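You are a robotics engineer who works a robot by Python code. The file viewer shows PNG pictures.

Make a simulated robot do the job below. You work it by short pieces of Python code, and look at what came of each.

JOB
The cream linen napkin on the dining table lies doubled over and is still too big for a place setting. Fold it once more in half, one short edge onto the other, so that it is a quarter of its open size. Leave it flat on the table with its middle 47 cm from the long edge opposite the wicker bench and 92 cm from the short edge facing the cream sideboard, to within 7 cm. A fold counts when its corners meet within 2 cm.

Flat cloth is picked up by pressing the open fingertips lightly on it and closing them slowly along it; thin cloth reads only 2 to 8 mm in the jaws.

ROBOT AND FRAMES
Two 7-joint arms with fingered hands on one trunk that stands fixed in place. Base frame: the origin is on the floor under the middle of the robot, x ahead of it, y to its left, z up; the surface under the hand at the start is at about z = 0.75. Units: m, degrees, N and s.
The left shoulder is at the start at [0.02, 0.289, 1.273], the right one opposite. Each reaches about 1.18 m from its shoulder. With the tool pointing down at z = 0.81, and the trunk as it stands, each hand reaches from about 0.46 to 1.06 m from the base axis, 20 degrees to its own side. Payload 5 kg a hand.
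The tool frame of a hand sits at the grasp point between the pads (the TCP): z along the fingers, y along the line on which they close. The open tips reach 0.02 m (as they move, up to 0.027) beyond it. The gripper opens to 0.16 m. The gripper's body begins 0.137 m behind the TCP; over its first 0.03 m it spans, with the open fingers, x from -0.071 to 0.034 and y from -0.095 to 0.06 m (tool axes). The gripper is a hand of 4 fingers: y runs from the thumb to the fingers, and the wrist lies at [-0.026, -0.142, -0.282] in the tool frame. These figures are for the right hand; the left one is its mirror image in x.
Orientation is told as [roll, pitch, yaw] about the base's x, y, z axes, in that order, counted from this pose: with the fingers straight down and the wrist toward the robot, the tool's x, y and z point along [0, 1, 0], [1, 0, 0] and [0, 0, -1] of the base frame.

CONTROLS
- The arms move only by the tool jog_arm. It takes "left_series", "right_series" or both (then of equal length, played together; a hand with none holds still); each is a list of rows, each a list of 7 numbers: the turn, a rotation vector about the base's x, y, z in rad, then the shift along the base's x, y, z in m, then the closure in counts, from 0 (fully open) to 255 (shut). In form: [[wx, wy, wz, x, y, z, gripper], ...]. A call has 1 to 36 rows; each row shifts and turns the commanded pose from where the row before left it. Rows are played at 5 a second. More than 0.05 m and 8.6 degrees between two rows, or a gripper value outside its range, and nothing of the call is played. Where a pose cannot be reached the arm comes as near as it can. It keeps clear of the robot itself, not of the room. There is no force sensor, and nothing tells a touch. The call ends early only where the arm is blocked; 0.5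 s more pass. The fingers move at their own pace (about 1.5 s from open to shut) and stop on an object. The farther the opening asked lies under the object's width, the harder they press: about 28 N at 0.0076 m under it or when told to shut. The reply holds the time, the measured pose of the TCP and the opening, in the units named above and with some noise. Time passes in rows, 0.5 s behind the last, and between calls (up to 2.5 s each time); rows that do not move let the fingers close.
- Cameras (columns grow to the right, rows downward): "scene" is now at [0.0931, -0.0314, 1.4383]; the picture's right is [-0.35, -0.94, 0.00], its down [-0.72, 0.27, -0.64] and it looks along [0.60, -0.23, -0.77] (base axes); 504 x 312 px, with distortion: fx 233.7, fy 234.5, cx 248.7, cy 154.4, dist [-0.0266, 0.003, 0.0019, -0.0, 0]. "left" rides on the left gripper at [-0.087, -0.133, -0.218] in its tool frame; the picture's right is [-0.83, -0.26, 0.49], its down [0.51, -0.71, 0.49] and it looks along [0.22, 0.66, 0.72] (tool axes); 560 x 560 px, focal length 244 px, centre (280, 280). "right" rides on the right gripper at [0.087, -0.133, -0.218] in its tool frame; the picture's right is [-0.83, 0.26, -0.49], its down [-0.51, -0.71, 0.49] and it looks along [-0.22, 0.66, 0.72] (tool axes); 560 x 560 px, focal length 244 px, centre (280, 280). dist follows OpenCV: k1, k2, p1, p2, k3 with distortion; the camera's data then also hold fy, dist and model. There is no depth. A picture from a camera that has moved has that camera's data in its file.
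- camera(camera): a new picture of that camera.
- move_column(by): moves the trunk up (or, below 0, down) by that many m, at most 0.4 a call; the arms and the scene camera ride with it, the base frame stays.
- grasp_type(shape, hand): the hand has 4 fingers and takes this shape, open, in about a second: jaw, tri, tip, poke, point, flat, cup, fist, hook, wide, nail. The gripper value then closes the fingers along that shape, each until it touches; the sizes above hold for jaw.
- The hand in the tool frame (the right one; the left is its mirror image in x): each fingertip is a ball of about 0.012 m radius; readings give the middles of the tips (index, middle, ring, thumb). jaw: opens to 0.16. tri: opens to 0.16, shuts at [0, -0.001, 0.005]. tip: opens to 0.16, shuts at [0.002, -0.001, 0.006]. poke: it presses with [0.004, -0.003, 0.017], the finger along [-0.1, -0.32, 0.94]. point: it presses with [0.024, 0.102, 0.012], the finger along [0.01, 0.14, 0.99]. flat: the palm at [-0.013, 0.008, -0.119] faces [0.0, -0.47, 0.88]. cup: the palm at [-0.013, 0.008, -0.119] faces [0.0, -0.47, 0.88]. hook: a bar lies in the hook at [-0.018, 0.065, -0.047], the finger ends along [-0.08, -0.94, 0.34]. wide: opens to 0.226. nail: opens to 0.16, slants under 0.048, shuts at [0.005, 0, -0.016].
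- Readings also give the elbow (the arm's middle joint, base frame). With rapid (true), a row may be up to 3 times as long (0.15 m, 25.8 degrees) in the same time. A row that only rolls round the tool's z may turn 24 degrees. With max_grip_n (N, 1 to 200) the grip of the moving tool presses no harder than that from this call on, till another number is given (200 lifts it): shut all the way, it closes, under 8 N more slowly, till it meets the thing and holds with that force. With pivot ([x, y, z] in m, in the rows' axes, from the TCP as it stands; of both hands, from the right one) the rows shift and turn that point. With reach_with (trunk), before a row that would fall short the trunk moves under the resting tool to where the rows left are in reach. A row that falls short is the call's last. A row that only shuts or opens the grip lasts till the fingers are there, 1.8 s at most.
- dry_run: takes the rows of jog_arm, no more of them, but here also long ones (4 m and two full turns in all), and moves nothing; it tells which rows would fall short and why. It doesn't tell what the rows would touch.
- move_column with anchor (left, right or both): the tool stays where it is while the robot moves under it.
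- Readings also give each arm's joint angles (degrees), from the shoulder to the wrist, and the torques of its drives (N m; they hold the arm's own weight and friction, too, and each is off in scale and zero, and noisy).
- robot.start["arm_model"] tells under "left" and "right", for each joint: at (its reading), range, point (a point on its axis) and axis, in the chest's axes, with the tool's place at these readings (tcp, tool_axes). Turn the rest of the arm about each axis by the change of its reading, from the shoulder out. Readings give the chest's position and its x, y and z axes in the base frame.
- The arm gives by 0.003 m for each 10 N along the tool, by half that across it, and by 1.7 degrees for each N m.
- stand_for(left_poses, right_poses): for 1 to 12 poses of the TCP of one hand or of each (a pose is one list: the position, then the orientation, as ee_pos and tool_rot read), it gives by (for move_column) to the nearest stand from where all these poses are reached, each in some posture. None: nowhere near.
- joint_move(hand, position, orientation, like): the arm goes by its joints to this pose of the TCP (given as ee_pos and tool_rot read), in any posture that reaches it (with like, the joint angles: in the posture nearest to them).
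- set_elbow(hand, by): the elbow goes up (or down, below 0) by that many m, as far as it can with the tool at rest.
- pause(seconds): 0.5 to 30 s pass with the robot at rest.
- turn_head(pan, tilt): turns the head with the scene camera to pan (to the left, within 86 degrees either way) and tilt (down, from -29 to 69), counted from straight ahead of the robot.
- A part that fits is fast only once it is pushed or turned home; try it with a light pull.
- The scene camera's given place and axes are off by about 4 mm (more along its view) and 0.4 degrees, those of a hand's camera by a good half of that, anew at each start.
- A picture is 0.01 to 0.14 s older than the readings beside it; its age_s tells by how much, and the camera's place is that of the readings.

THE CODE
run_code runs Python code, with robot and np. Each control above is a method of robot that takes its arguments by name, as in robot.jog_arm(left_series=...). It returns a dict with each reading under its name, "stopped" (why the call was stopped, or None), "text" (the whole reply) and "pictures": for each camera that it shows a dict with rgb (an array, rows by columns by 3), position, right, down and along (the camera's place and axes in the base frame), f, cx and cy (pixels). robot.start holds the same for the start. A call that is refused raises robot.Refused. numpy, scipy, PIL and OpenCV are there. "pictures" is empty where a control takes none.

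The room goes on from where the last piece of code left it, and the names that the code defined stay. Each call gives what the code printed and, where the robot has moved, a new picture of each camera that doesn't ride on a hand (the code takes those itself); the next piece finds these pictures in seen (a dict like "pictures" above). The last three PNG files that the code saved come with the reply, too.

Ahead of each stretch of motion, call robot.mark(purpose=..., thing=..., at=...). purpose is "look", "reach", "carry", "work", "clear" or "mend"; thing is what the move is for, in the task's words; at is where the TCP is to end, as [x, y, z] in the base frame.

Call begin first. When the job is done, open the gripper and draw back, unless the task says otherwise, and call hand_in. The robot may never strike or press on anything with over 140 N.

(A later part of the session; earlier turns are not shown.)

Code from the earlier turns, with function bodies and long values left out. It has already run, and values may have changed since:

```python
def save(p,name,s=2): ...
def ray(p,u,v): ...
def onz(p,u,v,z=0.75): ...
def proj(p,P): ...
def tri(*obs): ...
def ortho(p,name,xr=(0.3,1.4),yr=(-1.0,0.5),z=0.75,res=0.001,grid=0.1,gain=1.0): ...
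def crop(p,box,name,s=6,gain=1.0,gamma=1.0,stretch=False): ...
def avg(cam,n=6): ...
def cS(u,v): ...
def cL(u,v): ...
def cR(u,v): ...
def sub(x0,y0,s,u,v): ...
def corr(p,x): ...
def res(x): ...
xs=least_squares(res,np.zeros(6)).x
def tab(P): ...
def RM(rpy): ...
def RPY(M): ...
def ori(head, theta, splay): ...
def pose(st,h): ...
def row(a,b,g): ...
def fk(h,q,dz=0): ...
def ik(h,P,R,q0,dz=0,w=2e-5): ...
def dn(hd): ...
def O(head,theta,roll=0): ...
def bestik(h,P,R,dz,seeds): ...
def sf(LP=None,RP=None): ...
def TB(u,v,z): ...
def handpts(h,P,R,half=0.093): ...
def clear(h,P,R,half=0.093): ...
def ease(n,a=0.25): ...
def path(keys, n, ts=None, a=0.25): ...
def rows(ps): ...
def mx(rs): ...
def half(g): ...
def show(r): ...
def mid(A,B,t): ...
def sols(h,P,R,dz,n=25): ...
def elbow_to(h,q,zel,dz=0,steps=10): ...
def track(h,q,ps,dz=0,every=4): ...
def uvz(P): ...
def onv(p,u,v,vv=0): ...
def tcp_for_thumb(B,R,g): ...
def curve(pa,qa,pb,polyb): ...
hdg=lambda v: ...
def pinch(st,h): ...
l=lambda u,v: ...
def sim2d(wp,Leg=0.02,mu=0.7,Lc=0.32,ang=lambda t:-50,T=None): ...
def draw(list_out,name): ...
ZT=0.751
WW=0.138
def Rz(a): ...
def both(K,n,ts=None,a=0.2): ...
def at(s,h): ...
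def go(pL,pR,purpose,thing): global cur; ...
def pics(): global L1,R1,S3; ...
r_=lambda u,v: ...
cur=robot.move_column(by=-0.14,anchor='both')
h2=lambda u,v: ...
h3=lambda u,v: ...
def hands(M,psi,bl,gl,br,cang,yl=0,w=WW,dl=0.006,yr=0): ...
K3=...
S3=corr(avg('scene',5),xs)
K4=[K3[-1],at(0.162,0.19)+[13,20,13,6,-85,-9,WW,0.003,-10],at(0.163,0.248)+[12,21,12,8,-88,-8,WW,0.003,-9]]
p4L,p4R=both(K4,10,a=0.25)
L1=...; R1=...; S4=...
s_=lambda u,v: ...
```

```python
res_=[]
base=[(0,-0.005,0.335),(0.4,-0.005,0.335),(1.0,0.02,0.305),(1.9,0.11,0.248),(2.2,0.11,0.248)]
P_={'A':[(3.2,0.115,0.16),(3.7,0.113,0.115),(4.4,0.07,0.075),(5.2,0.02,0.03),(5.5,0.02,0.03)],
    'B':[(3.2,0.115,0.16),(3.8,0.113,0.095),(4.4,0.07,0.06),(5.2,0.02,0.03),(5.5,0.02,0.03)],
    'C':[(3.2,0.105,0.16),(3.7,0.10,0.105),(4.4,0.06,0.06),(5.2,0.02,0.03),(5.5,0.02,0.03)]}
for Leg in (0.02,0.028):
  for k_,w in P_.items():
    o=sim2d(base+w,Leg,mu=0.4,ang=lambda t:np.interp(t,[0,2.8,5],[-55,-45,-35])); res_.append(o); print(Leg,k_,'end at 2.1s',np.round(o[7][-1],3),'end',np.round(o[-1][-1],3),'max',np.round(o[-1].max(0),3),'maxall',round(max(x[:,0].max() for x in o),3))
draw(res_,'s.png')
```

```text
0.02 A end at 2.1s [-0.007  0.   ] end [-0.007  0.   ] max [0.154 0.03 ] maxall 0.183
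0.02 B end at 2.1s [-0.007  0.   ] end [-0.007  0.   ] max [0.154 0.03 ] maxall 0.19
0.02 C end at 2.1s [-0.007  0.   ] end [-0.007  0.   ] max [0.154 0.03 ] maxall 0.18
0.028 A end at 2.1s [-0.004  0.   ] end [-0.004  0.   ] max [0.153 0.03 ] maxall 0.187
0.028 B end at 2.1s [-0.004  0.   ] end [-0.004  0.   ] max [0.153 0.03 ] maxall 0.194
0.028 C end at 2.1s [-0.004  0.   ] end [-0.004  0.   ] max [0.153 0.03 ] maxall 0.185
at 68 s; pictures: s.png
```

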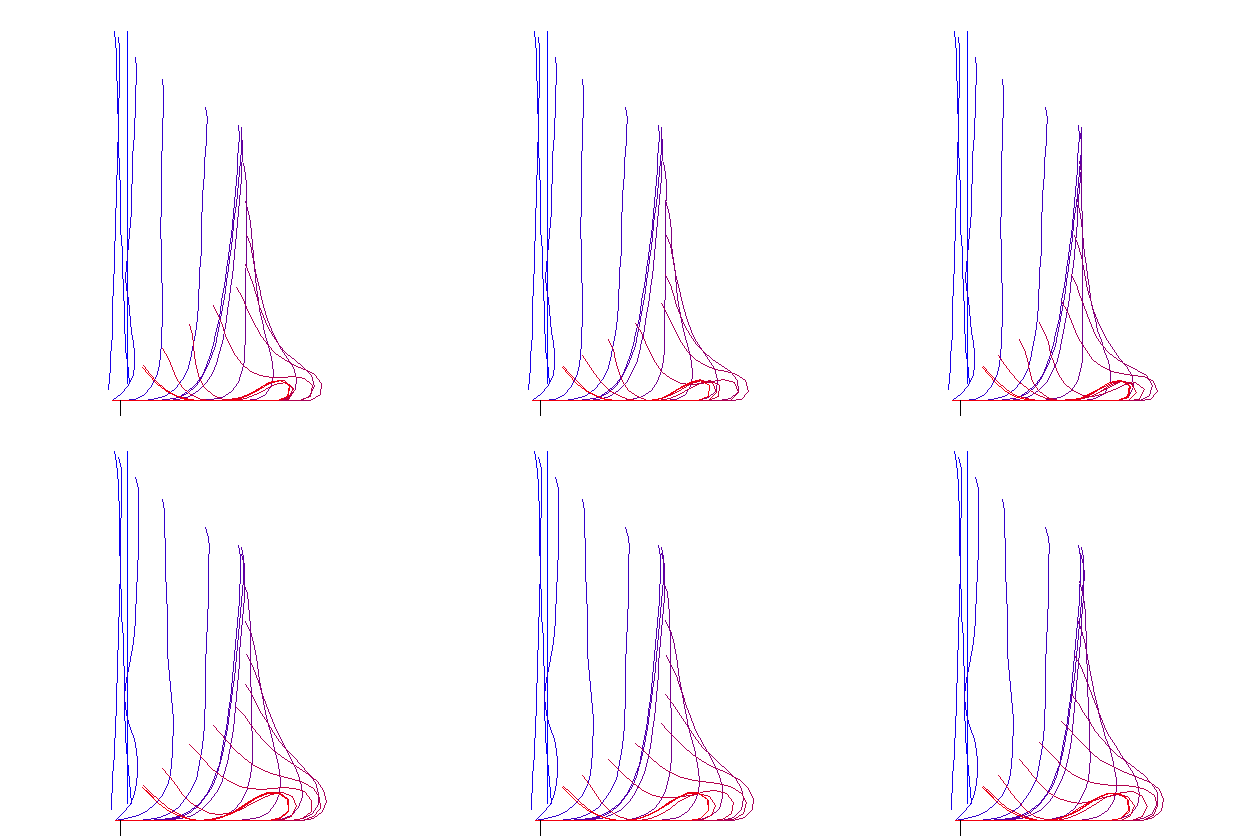

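```python
PSI=10.5; d,n=dn(PSI); A=np.array([0.763,-0.467,ZT]); QM=A-0.096*n
def at(s,h,t=0): return list(QM+s*d+t*n+[0,0,h])
Mc=(pinch(cur,'left')+pinch(cur,'right'))/2; print((Mc-QM)@d,(Mc-QM)@n)
K5=[K4[-1],at(0.113,0.18,0.010)+[14,20,13,6,-85,-10,WW,0.003,-12],at(0.107,0.118,0.009)+[14,19,14,3,-65,-10,WW,0.003,-12]]
p5L,p5R=both(K5,12,a=0.25); print(np.round(p5L[-1][0],3),np.round(p5R[-1][0],3),[float(clear('left',p,R,0.013)[2]) for p,R,g in p5L][-3:])
if go(p5L,p5R,'work','napkin: roll the bend out to its middle'):
    L1=avg('left',2);R1=avg('right',2);S4=corr(avg('scene',3),xs)
    save(L1,'l.png');save(R1,'r.png');_=ortho(L1,'s.png',xr=(0.70,1.0),yr=(-0.72,-0.38),z=0.754,res=0.0003,grid=0.05)
```

```text
0.10946483336190621 0.01268368493644868
[ 0.868 -0.457  0.874] [ 0.901 -0.606  0.875] [0.033, 0.03, 0.029]
every row is in reach
t 74.1 stopped None
left [ 0.8685 -0.4556  0.8737] [-20.5, -48.4, -23.2] open 0.0 elbow [0.4227, 0.0964, 1.0772] q [84.5, -21.5, 61.7, 40.3, -23.3, 27.3, -31.9]
   tips uvz [[0.468, 0.4394, 0.8784], [0.4382, 0.4303, 0.8685], [0.4082, 0.4238, 0.865], [0.461, 0.4225, 0.8627]]
right [ 0.9014 -0.6058  0.8761] [2.2, -42.2, 27.5] open 0.0 elbow [0.272, -0.6591, 1.1274] q [92.2, 60.1, 62.4, 52.2, 24.2, -39.9, -106.5]
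   tips uvz [[0.5245, 0.5485, 0.8758], [0.5362, 0.5758, 0.8748], [0.5481, 0.6028, 0.8769], [0.5454, 0.5549, 0.8634]]
err [0.0002 0.0017 0.0001] [-0.0001 -0.0001  0.0011] pinch dist 0.1396 chest [0.0107, -0.0071, 1.1328]
at 75 s; pictures: scene, l.png, r.png, s.png
```

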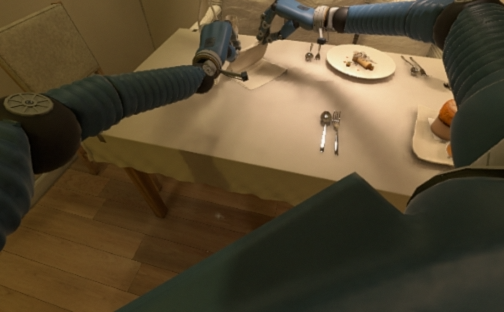

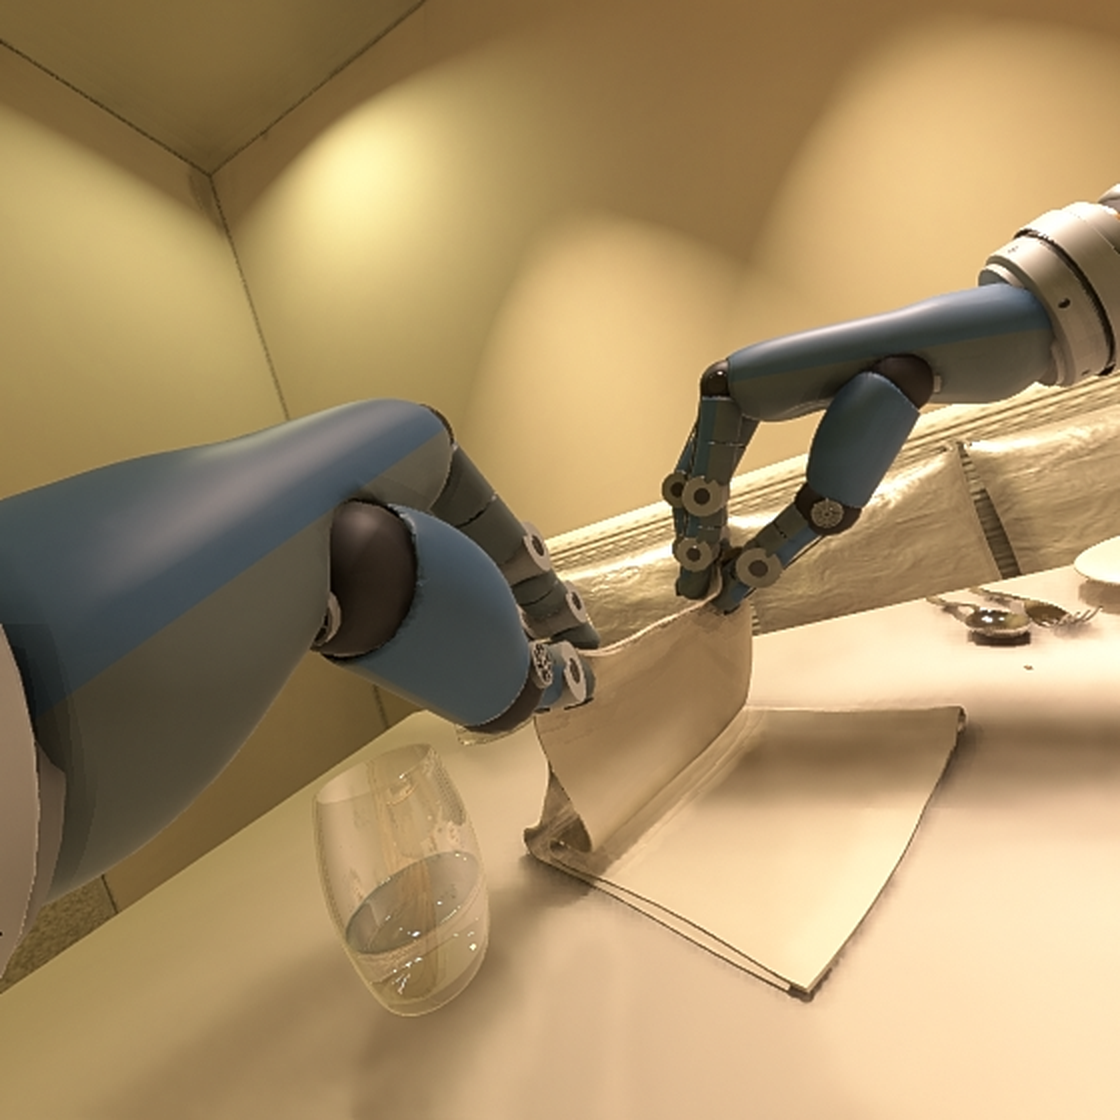

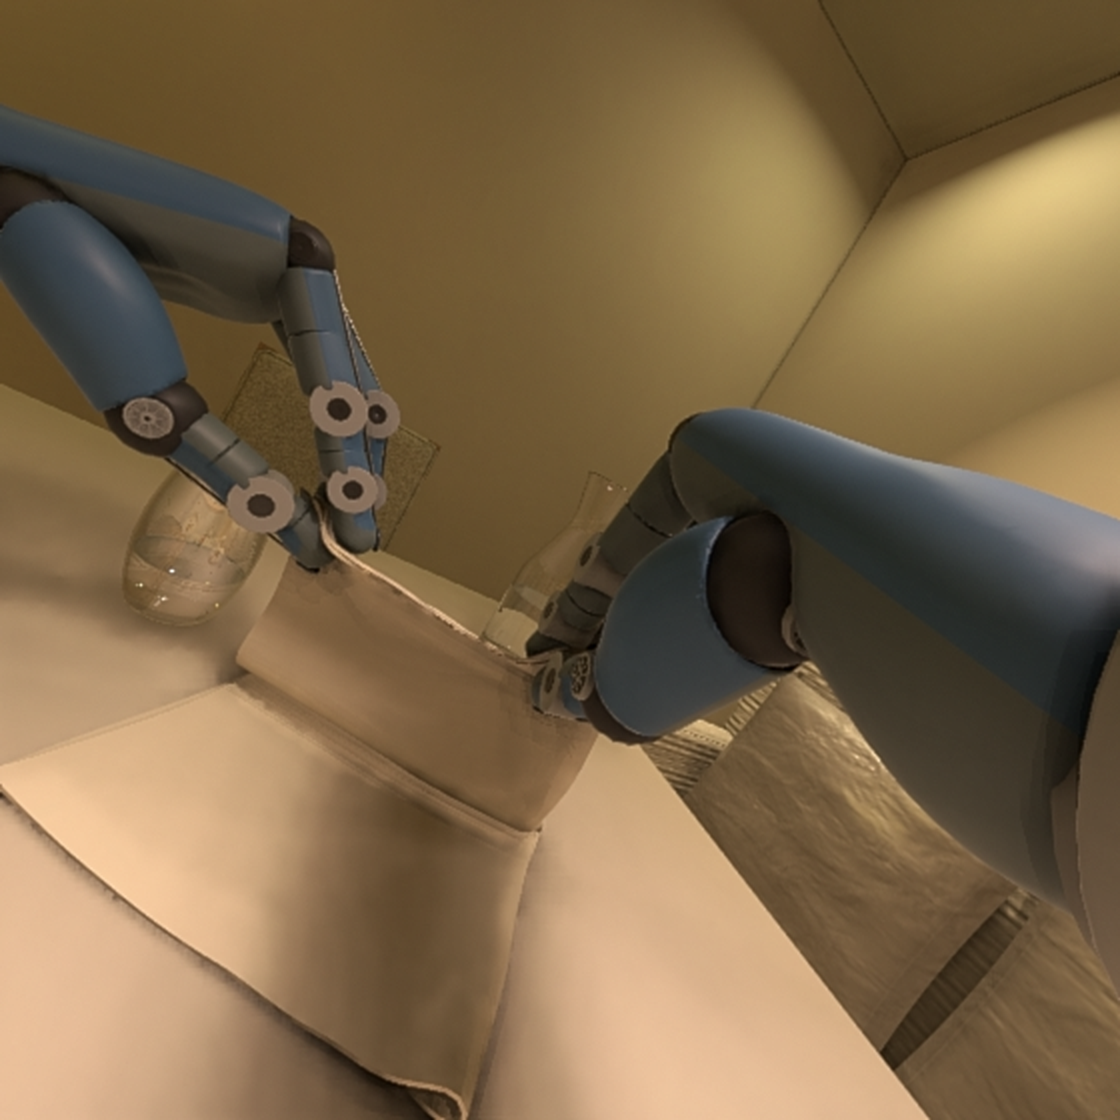

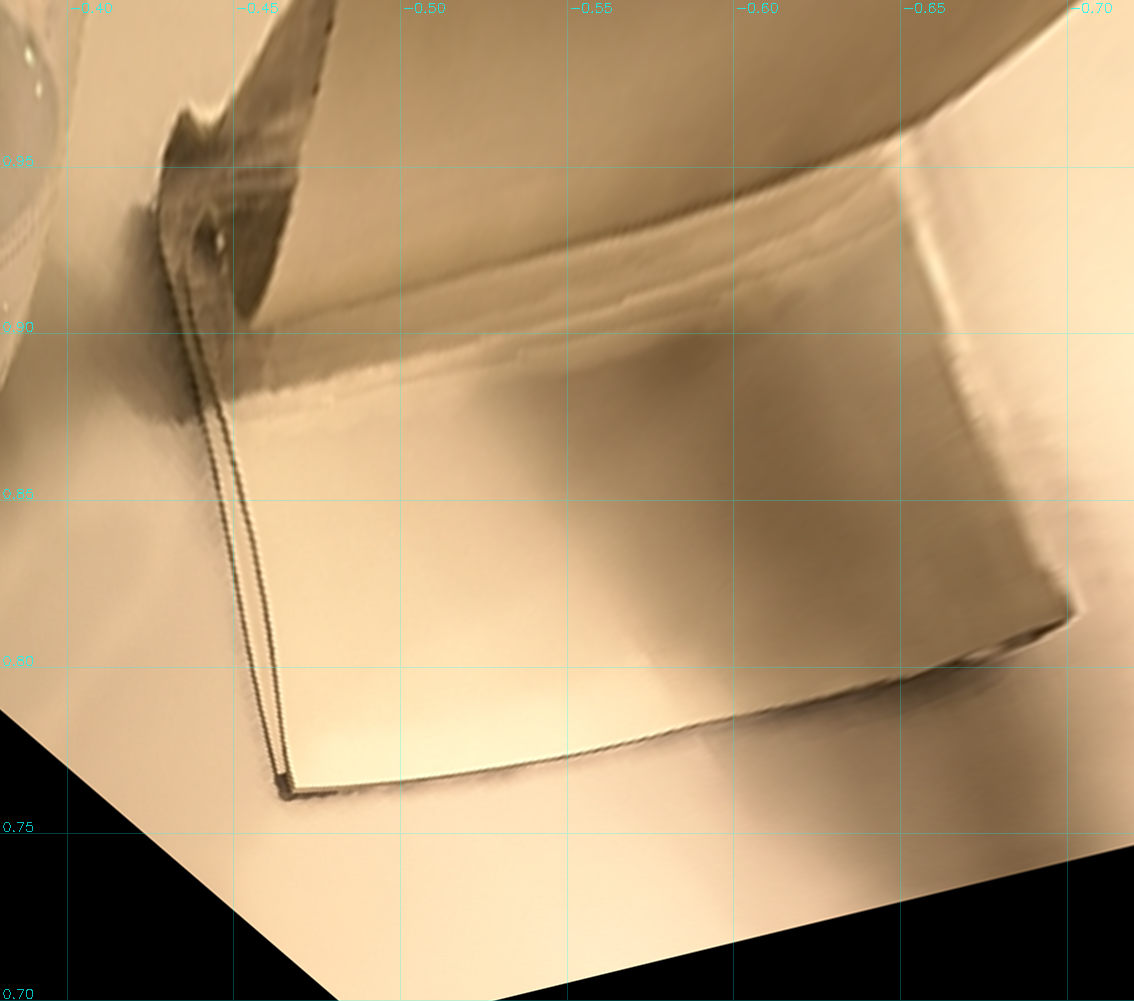

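```python
print('right corner',tri((L1,*h2(964,710)),(R1,*h2(465,1110))),'kink',tri((L1,*h2(746,706)),(R1,*h2(541,831))))
PSI=10.5; d,n=dn(PSI); A=np.array([0.763,-0.465,ZT]); QM=A-0.096*n
K6=[K5[-1],at(0.075,0.083,0.004)+[12,19,15,2,-50,-8,WW,0.004,-8],at(0.04,0.05,0.0)+[10.5,20,17,0,-25,-6,WW,0.005,-4]]
p6L,p6R=both(K6,11,a=0.25); print(np.round(p6L[-1][0],3),np.round(p6R[-1][0],3),[tuple(map(float,clear('left',p,R,0.013))) for p,R,g in p6L][::3])
if go(p6L,p6R,'work','napkin: fold the held short edge onto the other'):
    L1=avg('left',2);R1=avg('right',2);S4=corr(avg('scene',3),xs)
    crop(L1,(220,240,480,470),'l.png',5,stretch=True);crop(R1,(40,220,330,500),'r.png',4,stretch=True);crop(S4,(215,35,305,105),'s.png',13,stretch=True)
```

```text
right corner (array([ 0.79706081, -0.67019643,  0.76843566]), [np.float64(0.0008783227120652768), np.float64(0.0008783227120652318)]) kink (array([ 0.94568962, -0.63929846,  0.76453137]), [np.float64(0.0036889376807705096), np.float64(0.0036889376807703947)])
[ 0.807 -0.476  0.805] [ 0.835 -0.625  0.807] [(0.096, 3.0, 0.029), (0.081, 3.0, 0.029), (0.057, 3.0, 0.028), (0.035, 3.0, 0.024)]
every row is in reach
t 80.4 stopped None
left [ 0.8063 -0.4752  0.8048] [-19.5, -44.9, -24.0] open 0.0 elbow [0.4131, 0.0938, 1.0591] q [82.0, -22.2, 60.0, 46.6, -16.6, 32.9, -38.5]
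   tips uvz [[0.526, 0.4098, 0.8088], [0.4963, 0.4002, 0.7991], [0.4663, 0.3936, 0.7957], [0.5191, 0.3921, 0.794]]
right [ 0.8351 -0.6254  0.8064] [-0.4, -45.0, 33.4] open 0.0 elbow [0.2352, -0.681, 1.0881] q [82.3, 64.7, 66.7, 53.2, 29.5, -48.9, -118.6]
   tips uvz [[0.586, 0.5148, 0.8063], [0.5957, 0.543, 0.8061], [0.6057, 0.5706, 0.809], [0.6058, 0.5232, 0.7935]]
err [-0.0005  0.0006 -0.0007] [ 0.0003  0.     -0.0009] pinch dist 0.1389 chest [0.0097, -0.0077, 1.1298]
at 81 s; pictures: scene, l.png, r.png, s.png
```

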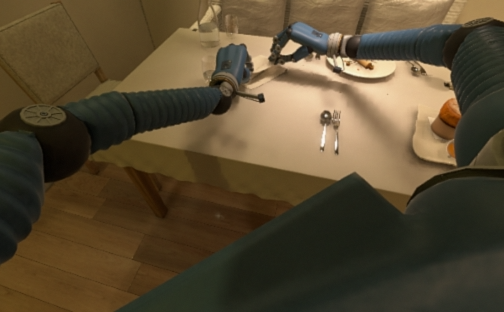

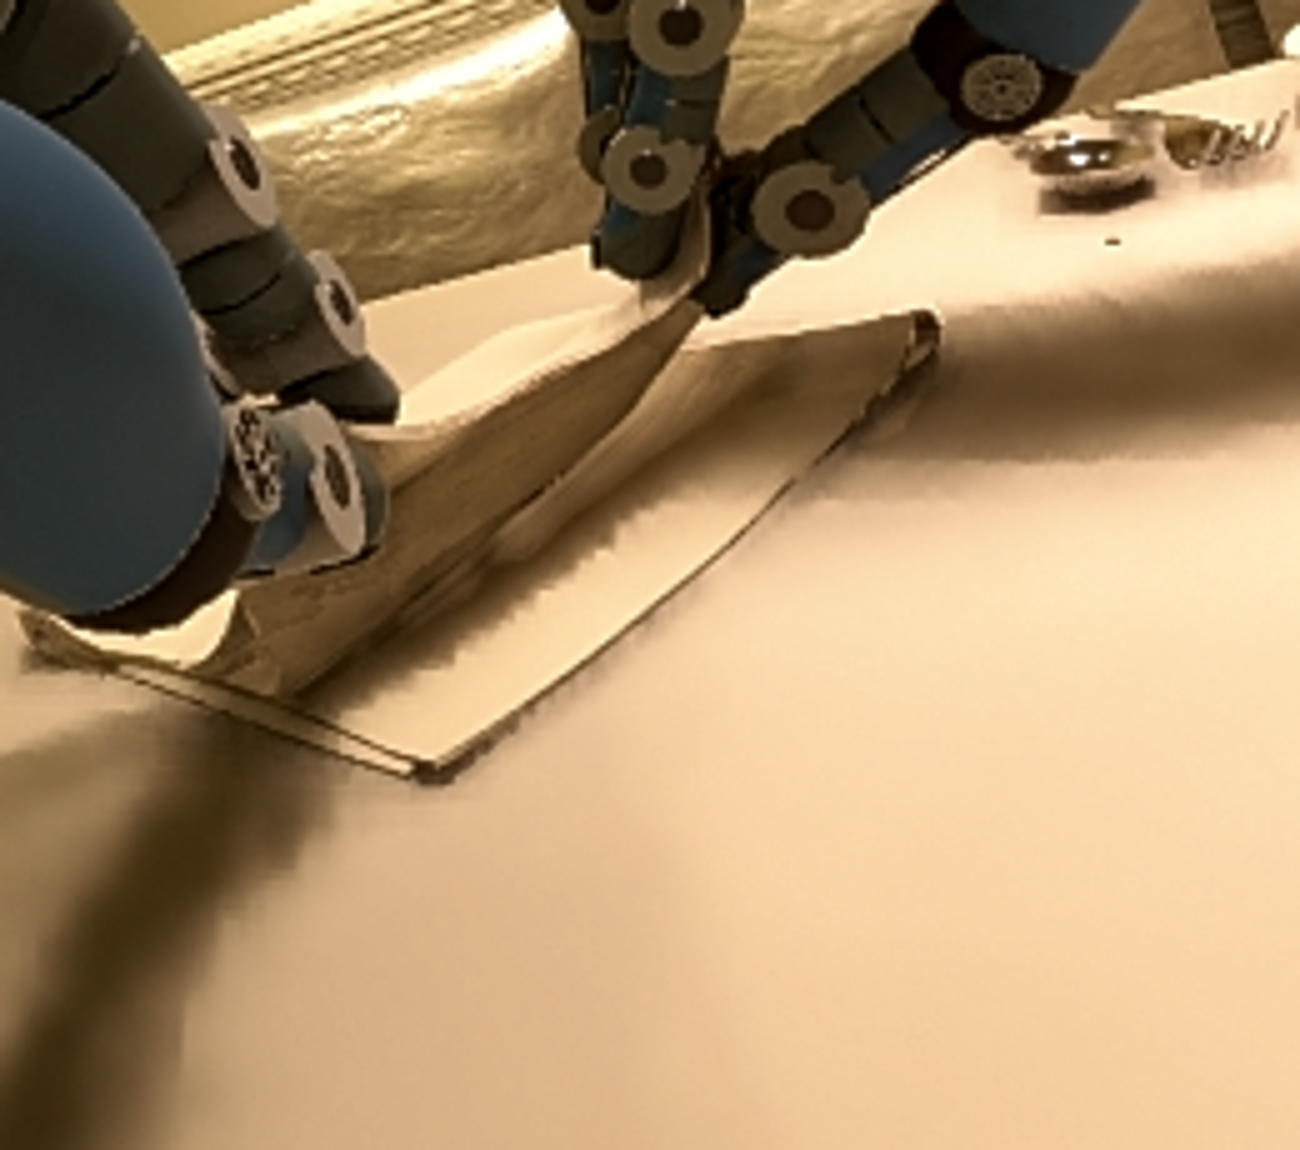

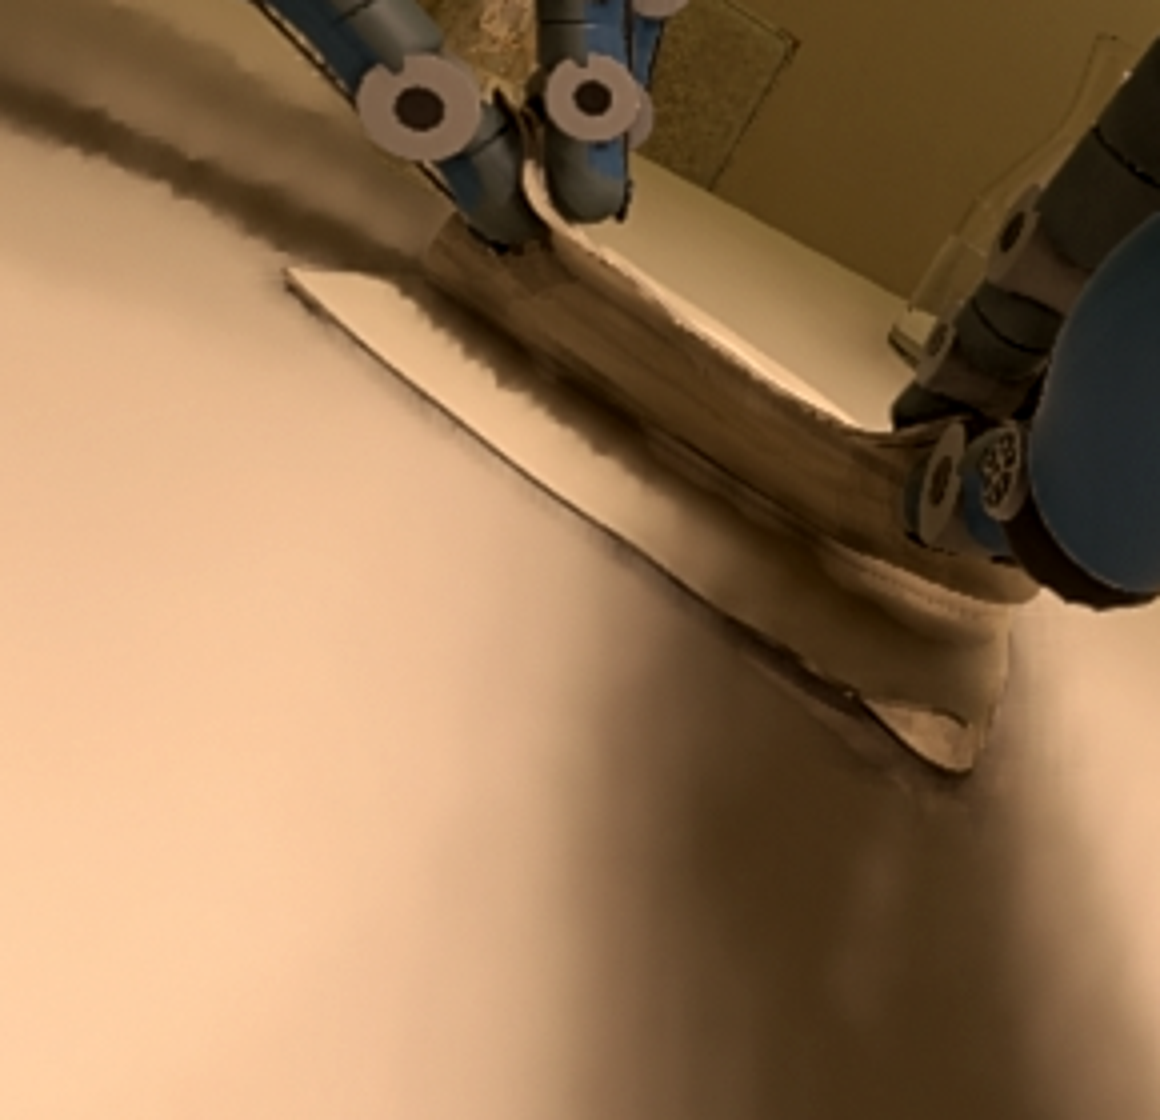

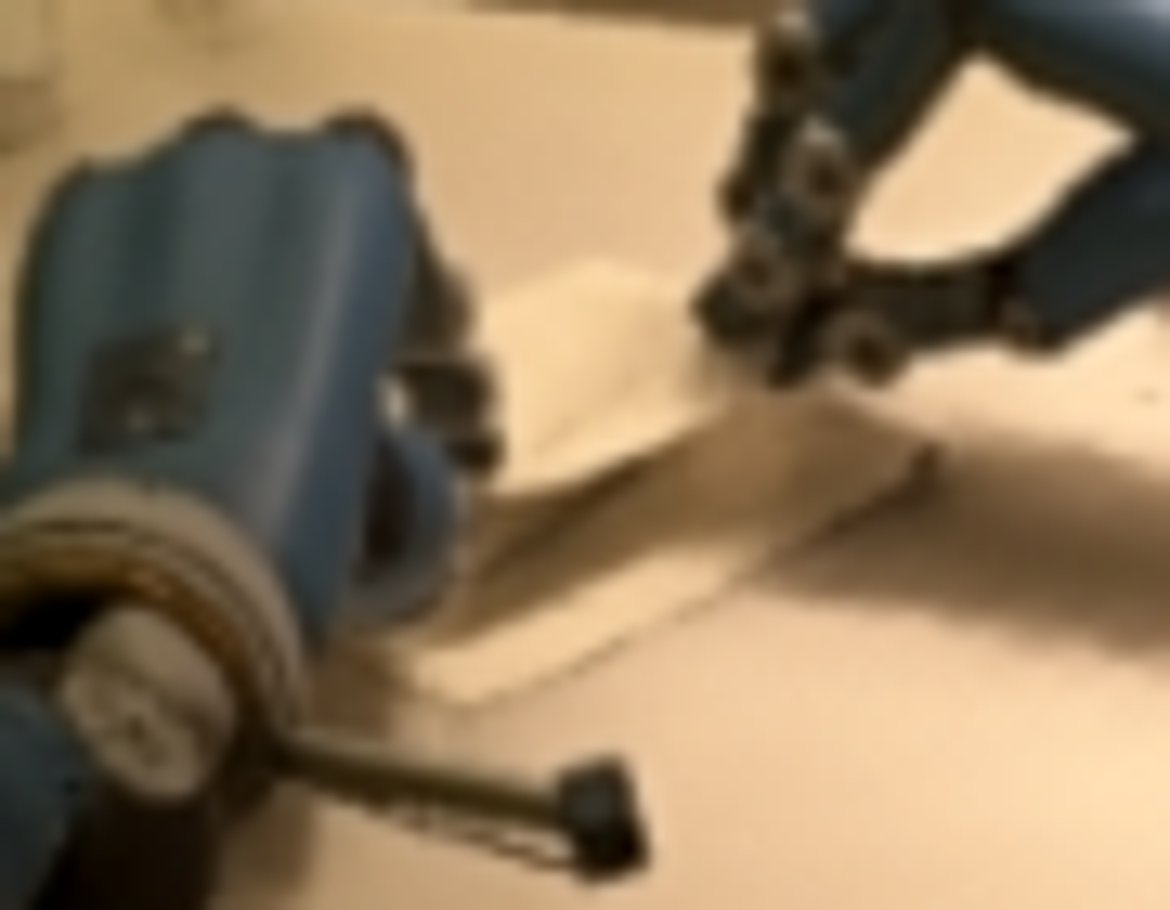

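```python
def snz(P): return np.round([(P-A)@d,(P-A)@n,P[2]-ZT],4)
def onn(p,u,v,nn=0):
    o,dd=ray(p,u,v); t=(nn-(o-A)@n)/(dd@n); return o+t*dd
l=lambda u,v: sub(220,240,5,u,v); r_=lambda u,v: sub(40,220,4,u,v); s_=lambda u,v: sub(215,35,13,u,v)
print('bottom-left upper',snz(tri((L1,*l(436,768)),(R1,*r_(286,272)))[0]),'lower',snz(onz(L1,*l(412,777),0.752)))
X,e=tri((L1,*l(938,335)),(R1,*r_(975,745))); print('bottom-right',snz(X),e)
for q in [(22,620),(35,650),(100,650),(190,665),(240,600),(280,690),(118,670)]: print(q,[snz(onn(L1,*l(*q),nn)).tolist() for nn in (0.003,-0.005)])
print('left edge of top',tri((L1,*l(280,690)),(R1,*r_(422,262))),snz(tri((L1,*l(280,690)),(R1,*r_(422,262)))[0]))
X,e=tri((L1,*l(520,325)),(S4,*s_(600,262))); print('crease right top',snz(X),e)
print('pinches',snz(pinch(cur,'left')),snz(pinch(cur,'right')))
for h in ('left','right'):
    P,R=pose(cur,h); print(h,[snz(P+R@np.array(t)).tolist() for t in cur[h+'_fingertips']])
crop(L1,(215,335,315,405),'l.png',13,stretch=True,gamma=0.8); crop(R1,(130,225,215,300),'r.png',14,stretch=True,gamma=0.7); crop(L1,(325,255,415,325),'s.png',14,stretch=True,gamma=0.7)
```

```text
bottom-left upper [ 0.0001 -0.0002  0.0044] lower [ 0.0091 -0.0002  0.001 ]
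bottom-right [ 0.0003 -0.2114  0.0107] [np.float64(0.0013567924872785904), np.float64(0.0013567924872783877)]
(22, 620) [[0.1804, 0.003, 0.0081], [0.2047, -0.005, -0.0001]]
(35, 650) [[0.1784, 0.003, -0.0014], [0.2026, -0.005, -0.0101]]
(100, 650) [[0.1292, 0.003, 0.0074], [0.15, -0.005, -0.0007]]
(190, 665) [[0.0791, 0.003, 0.0126], [0.0965, -0.005, 0.0048]]
(240, 600) [[0.0454, 0.003, 0.0338], [0.0606, -0.005, 0.0275]]
(280, 690) [[0.0415, 0.003, 0.0141], [0.0564, -0.005, 0.0064]]
(118, 670) [[0.1219, 0.003, 0.0031], [0.1422, -0.005, -0.0054]]
left edge of top (array([ 0.80895651, -0.45648164,  0.76079322]), [np.float64(0.0014041705475897307), np.float64(0.0014041705475898105)]) [0.0467 0.     0.0098]
crease right top [ 0.137  -0.1866  0.0282] [np.float64(0.0019481265656430202), np.float64(0.0019481265656429458)]
pinches [ 0.0374 -0.0263  0.0503] [ 0.0426 -0.1651  0.048 ]
left [[0.0394, -0.0358, 0.0578], [0.0586, -0.0112, 0.0481], [0.0796, 0.0112, 0.0447], [0.0351, -0.0172, 0.043]]
right [[0.0486, -0.1564, 0.0553], [0.0564, -0.1851, 0.0551], [0.0637, -0.2136, 0.058], [0.0369, -0.1744, 0.0425]]
at 81 s; pictures: l.png, r.png, s.png
```

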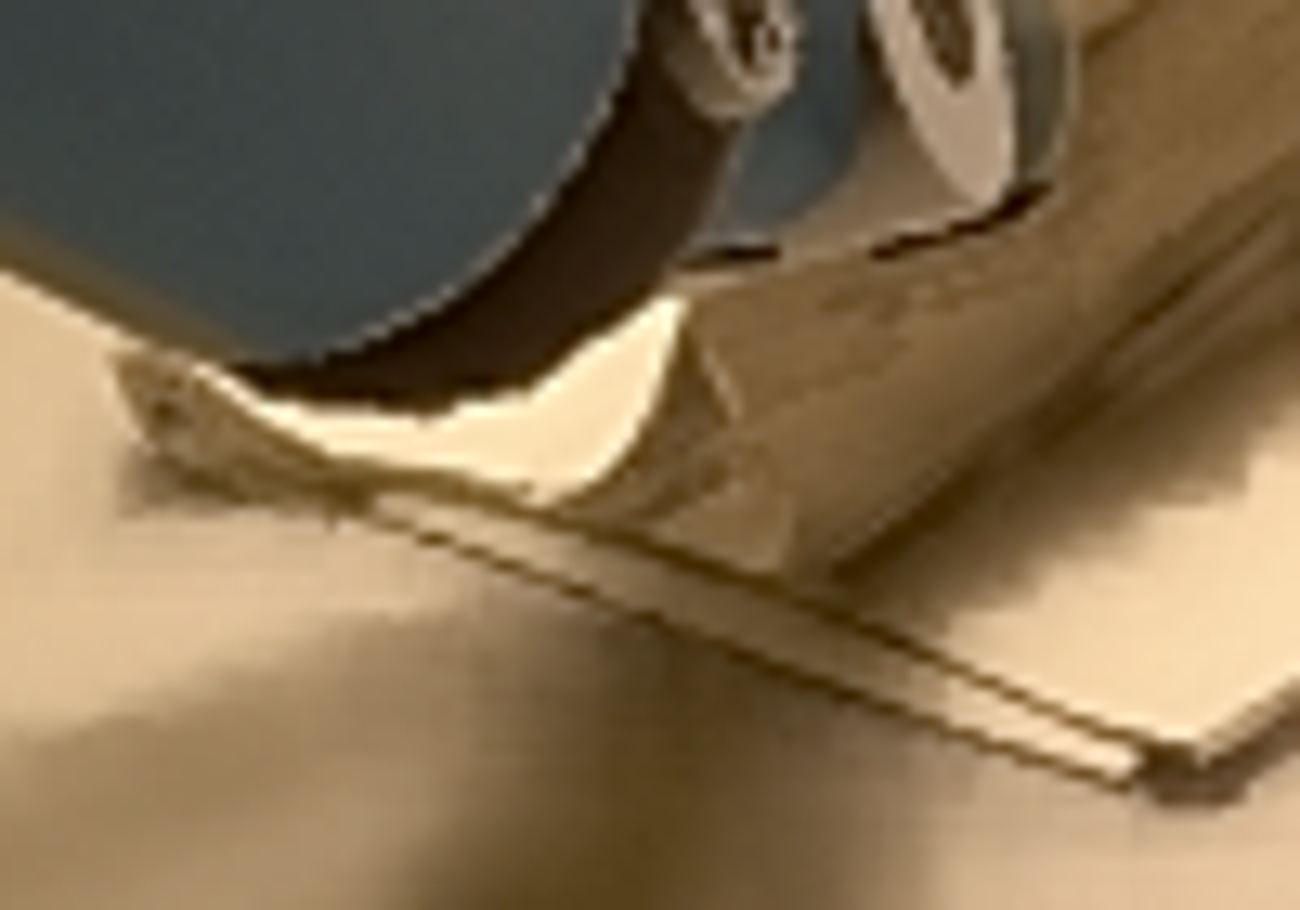

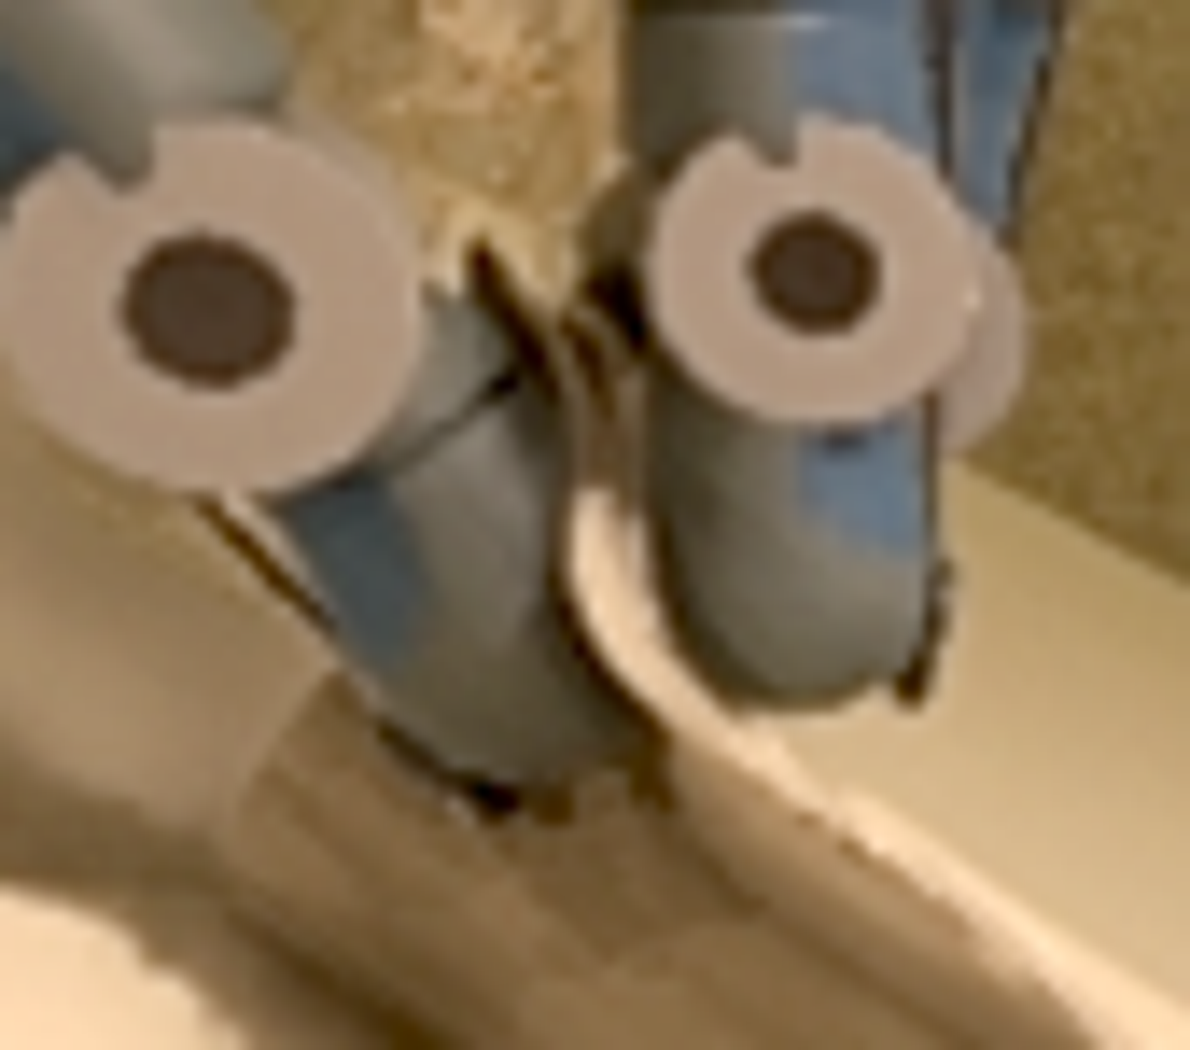

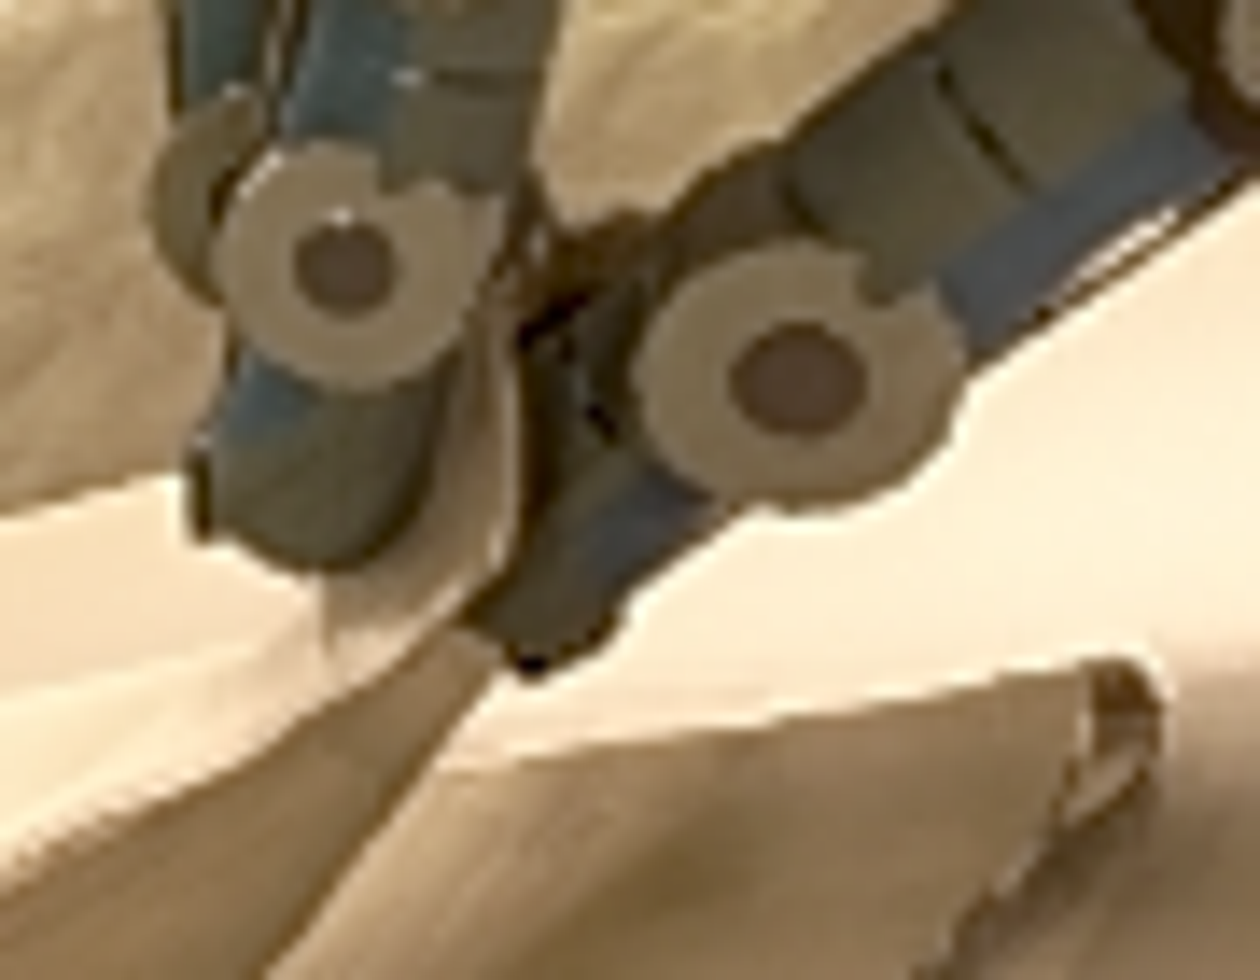

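```python
L1=avg('left',5);R1=avg('right',5)
l=lambda u,v: sub(215,335,13,u,v); r_=lambda u,v: sub(130,225,14,u,v)
for nm,q in dict(innercorner=(478,245),outercorner=(570,318)).items(): print(nm,[snz(onn(R1,*r_(*q),nn)).tolist() for nn in (0.0,-0.008,-0.016)])
polyb=np.array([r_(*q) for q in [(400,590),(335,680),(270,755),(220,840),(225,890),(260,930)]])
pp=np.concatenate([np.linspace(polyb[i],polyb[i+1],30) for i in range(len(polyb)-1)])
for q in [(685,305),(715,365),(740,415),(790,510),(785,570)]:
    best=min((tri((L1,*l(*q)),(R1,*w)) for w in pp),key=lambda a:a[1][0]); print(q,snz(best[0]),round(best[1][0],4))
print('outer edge',[snz(onn(L1,*l(*q),-0.002)).tolist() for q in [(685,305),(660,385),(610,460),(545,500),(440,470),(330,450),(200,370)]])
print('lower edge',[snz(onz(L1,*l(*q),0.7525)).tolist() for q in [(1125,785),(700,640),(370,510),(170,465)]])
print('crease',[snz(onn(L1,*l(*q),0.002)).tolist() for q in [(112,358),(150,445),(165,405)]])
crop(L1,(218,350,290,390),'l.png',20,stretch=True,gamma=0.8); crop(R1,(100,240,310,420),'r.png',7,stretch=True,gamma=0.6)
```

```text
innercorner [[0.0345, 0.0, 0.0681], [0.0236, -0.008, 0.0702], [0.0127, -0.016, 0.0722]]
outercorner [[0.0502, -0.0, 0.0643], [0.0386, -0.008, 0.0666], [0.027, -0.016, 0.0688]]
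(685, 305) [0.0497 0.0005 0.0339] 0.0001
(715, 365) [0.0486 0.0003 0.0285] 0.0
(740, 415) [0.0475 0.0001 0.0243] 0.0
(790, 510) [ 0.0453 -0.0002  0.016 ] 0.0
(785, 570) [0.0471 0.0011 0.011 ] 0.0
outer edge [[0.0544, -0.002, 0.0319], [0.0635, -0.002, 0.0232], [0.0775, -0.002, 0.0136], [0.0934, -0.002, 0.0066], [0.1145, -0.002, 0.0059], [0.1405, -0.002, 0.0034], [0.1697, -0.002, 0.0082]]
lower edge [[0.0095, 0.0005, 0.0015], [0.0638, 0.0021, 0.0015], [0.1258, 0.0018, 0.0015], [0.1662, 0.006, 0.0015]]
crease [[0.1847, 0.002, 0.0095], [0.1824, 0.002, -0.0011], [0.1729, 0.002, 0.0055]]
at 85 s; pictures: l.png, r.png
```

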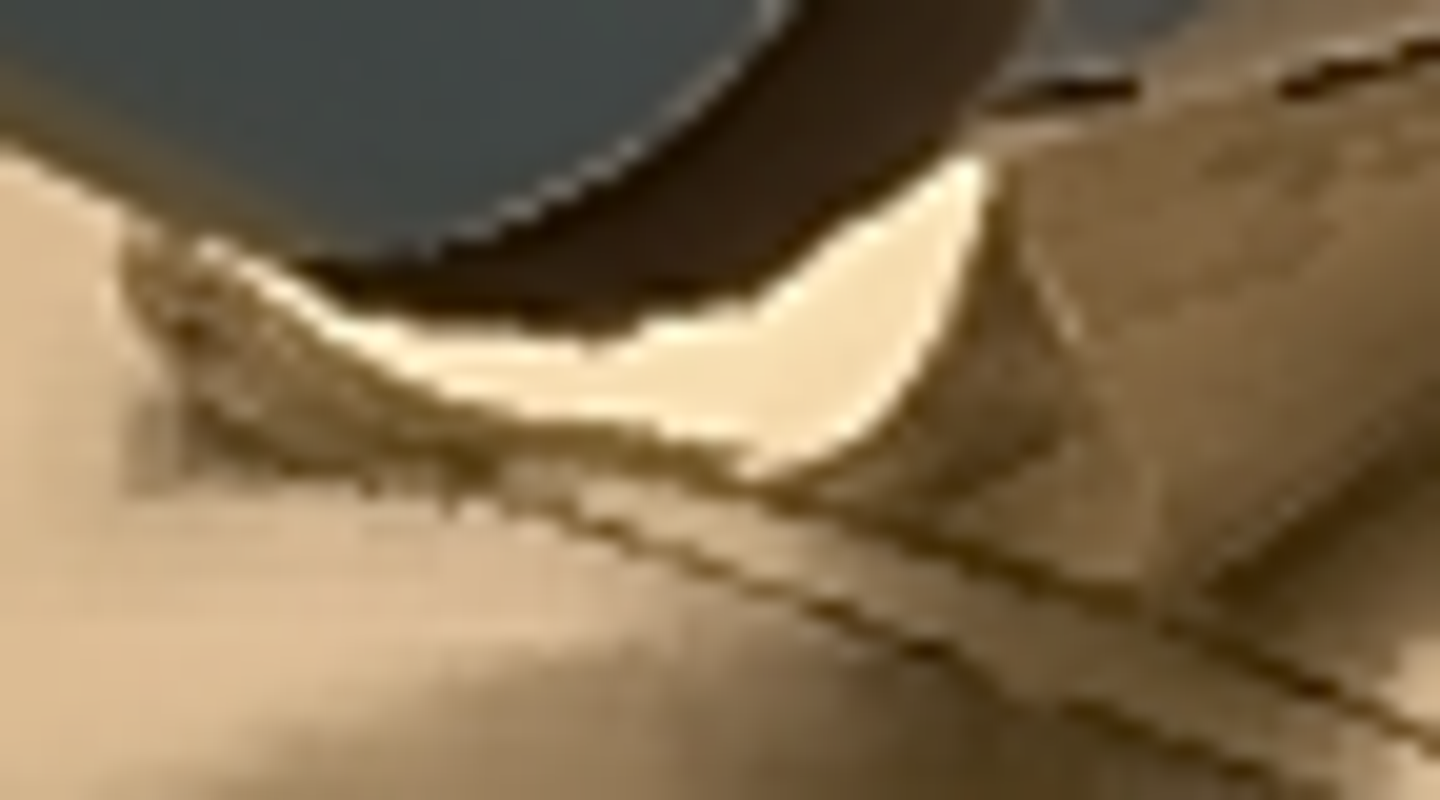

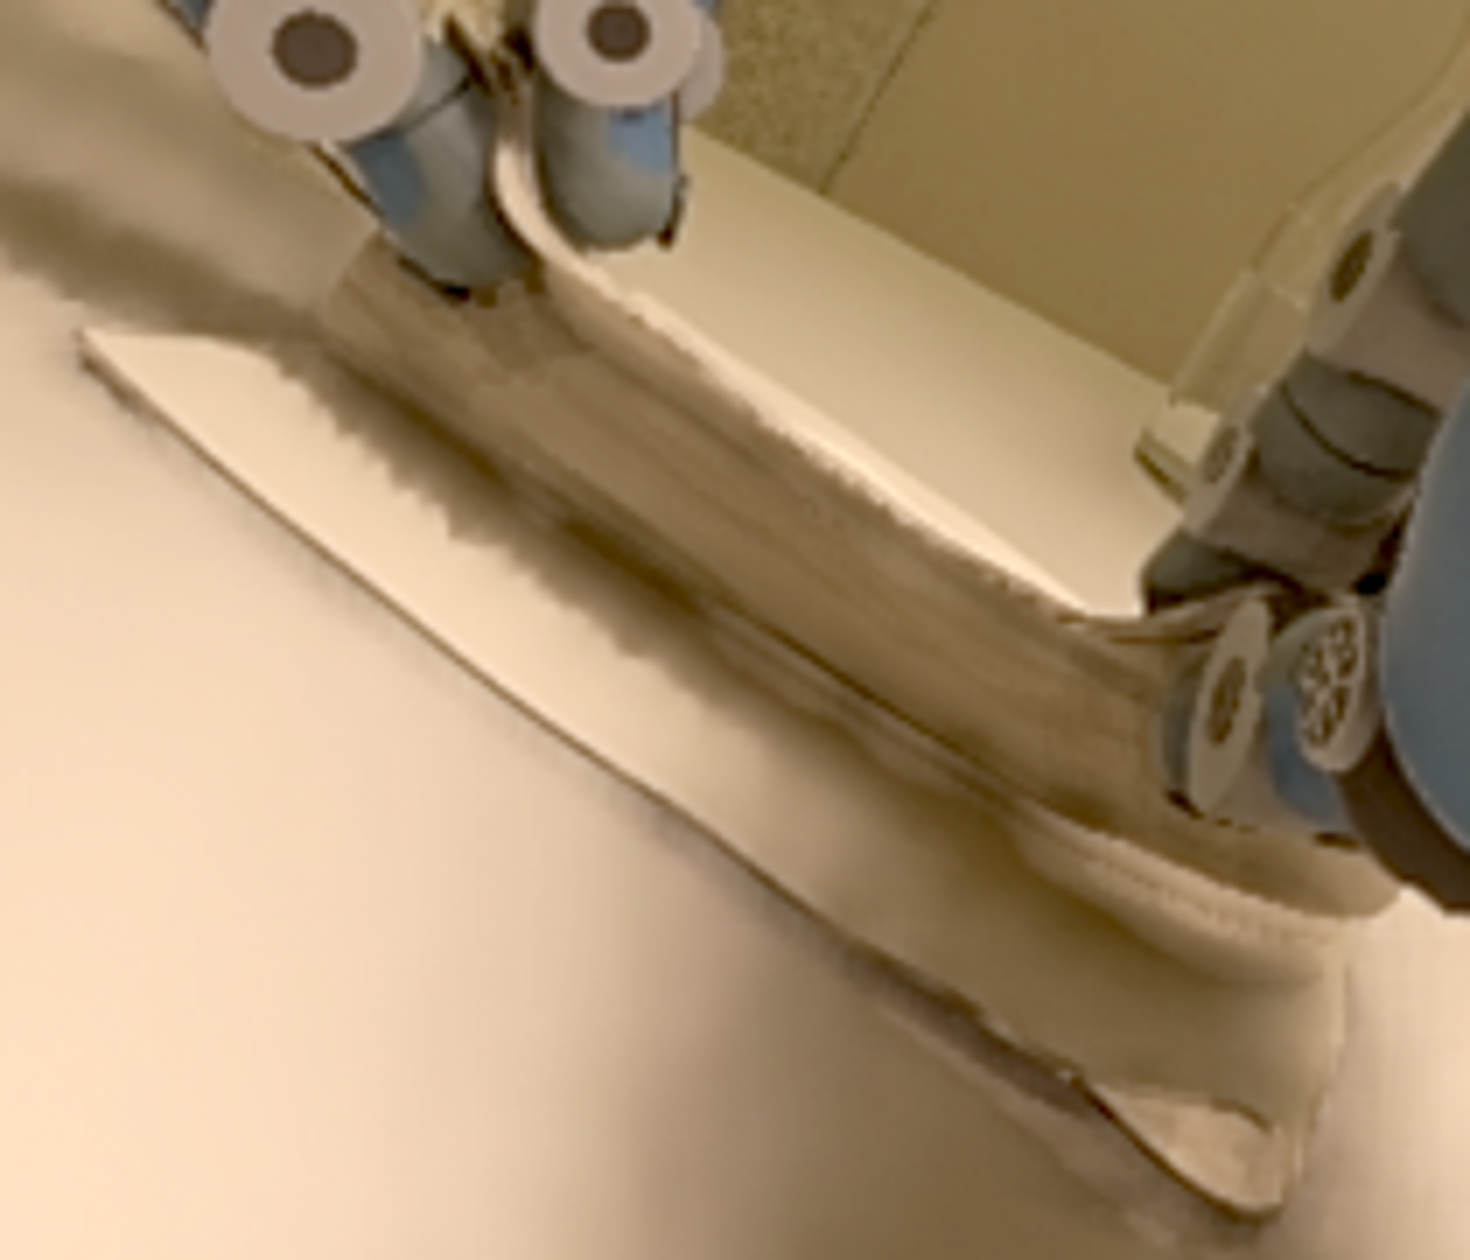

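```python
PSI=11; d,n=dn(PSI); A=np.array([0.712,-0.467,ZT]); QM=A-0.096*n
print('centre would be',tab(A-0.106*n+0.083*d))
K7=[K6[-1],at(0.062,0.15,0.002)+[11,23,14,5,-75,-8,WW,0.003,-7],at(0.01,0.29,0.004)+[10,27,12,8,-90,-9,WW,0.001,-8],at(-0.035,0.345,0.004)+[8,28,12,9,-90,-8,WW,0.0,-6]]
p7L,p7R=both(K7,14,ts=[0,0.33,0.77,1],a=0.22)
K8=[K7[-1],at(-0.047,0.327,0.004)+[8,28,12,10,-90,-8,WW,0.0,-6],at(-0.007,0.307,0.004)+[9,27,12,10,-90,-8,WW,0.0,-7],at(0.045,0.264,0.005)+[11,24,12,9,-90,-8,WW,0.001,-8],at(0.107,0.25,0.006)+[12,21,12,8,-88,-8,WW,0.003,-9],
    at(0.136,0.205,0.006)+[13,20,13,6,-85,-9,WW,0.003,-10],at(0.153,0.16,0.005)+[14,19,14,4,-80,-10,WW,0.003,-11],at(0.153,0.124,0.004)+[14,19,14,3,-70,-10,WW,0.003,-11]]
p8L,p8R=both(K8,30,ts=[0,0.09,0.23,0.40,0.60,0.75,0.88,1],a=0.1)
print(np.round(p8L[-1][0],3),np.round(p8R[-1][0],3),mx(rows(p7L)),mx(rows(p8L)),min(float(clear('left',p,R,0.013)[2]) for p,R,g in p7L+p8L))
print(robot.dry_run(left_series=rows(p7L+p8L[2::2]),right_series=rows(p7R+p8R[2::2]))['text'].split('\n')[0][:400])
if go(p7L,p7R,'mend','napkin: lift it to lay it again nearer'): pics()
```

```text
centre would be [0.56582144 0.45795028]
[ 0.864 -0.452  0.88 ] [ 0.897 -0.601  0.881] (np.float64(0.7), np.float64(0.031)) (np.float64(0.9), np.float64(0.015)) 0.024
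every row is in reach
every row is in reach
t 90.9 stopped None
left [ 0.6883 -0.4883  1.0982] [-26.4, -42.3, -22.7] open 0.0 elbow [0.418, 0.1556, 1.2934] q [113.7, -13.6, 70.7, 78.5, 18.1, 40.5, -50.9]
   tips uvz [[0.6195, 0.3356, 1.1032], [0.5904, 0.3277, 1.0907], [0.5606, 0.3228, 1.0844], [0.6131, 0.3181, 1.0879]]
right [ 0.7059 -0.6385  1.1042] [5.2, -37.3, 25.7] open 0.0 elbow [0.0656, -0.7345, 1.1611] q [145.5, 87.0, 46.5, 83.5, -37.1, -43.6, -49.0]
   tips uvz [[0.6866, 0.4343, 1.1034], [0.6984, 0.4616, 1.1014], [0.7101, 0.4887, 1.1025], [0.7083, 0.44, 1.0921]]
err [ 0.0002 -0.0016 -0.0006] [ 0.0002 -0.0003  0.0009] pinch dist 0.1368 chest [0.0088, -0.007, 1.1343]
at 91 s; pictures: scene, l.png, r.png, s.png
```

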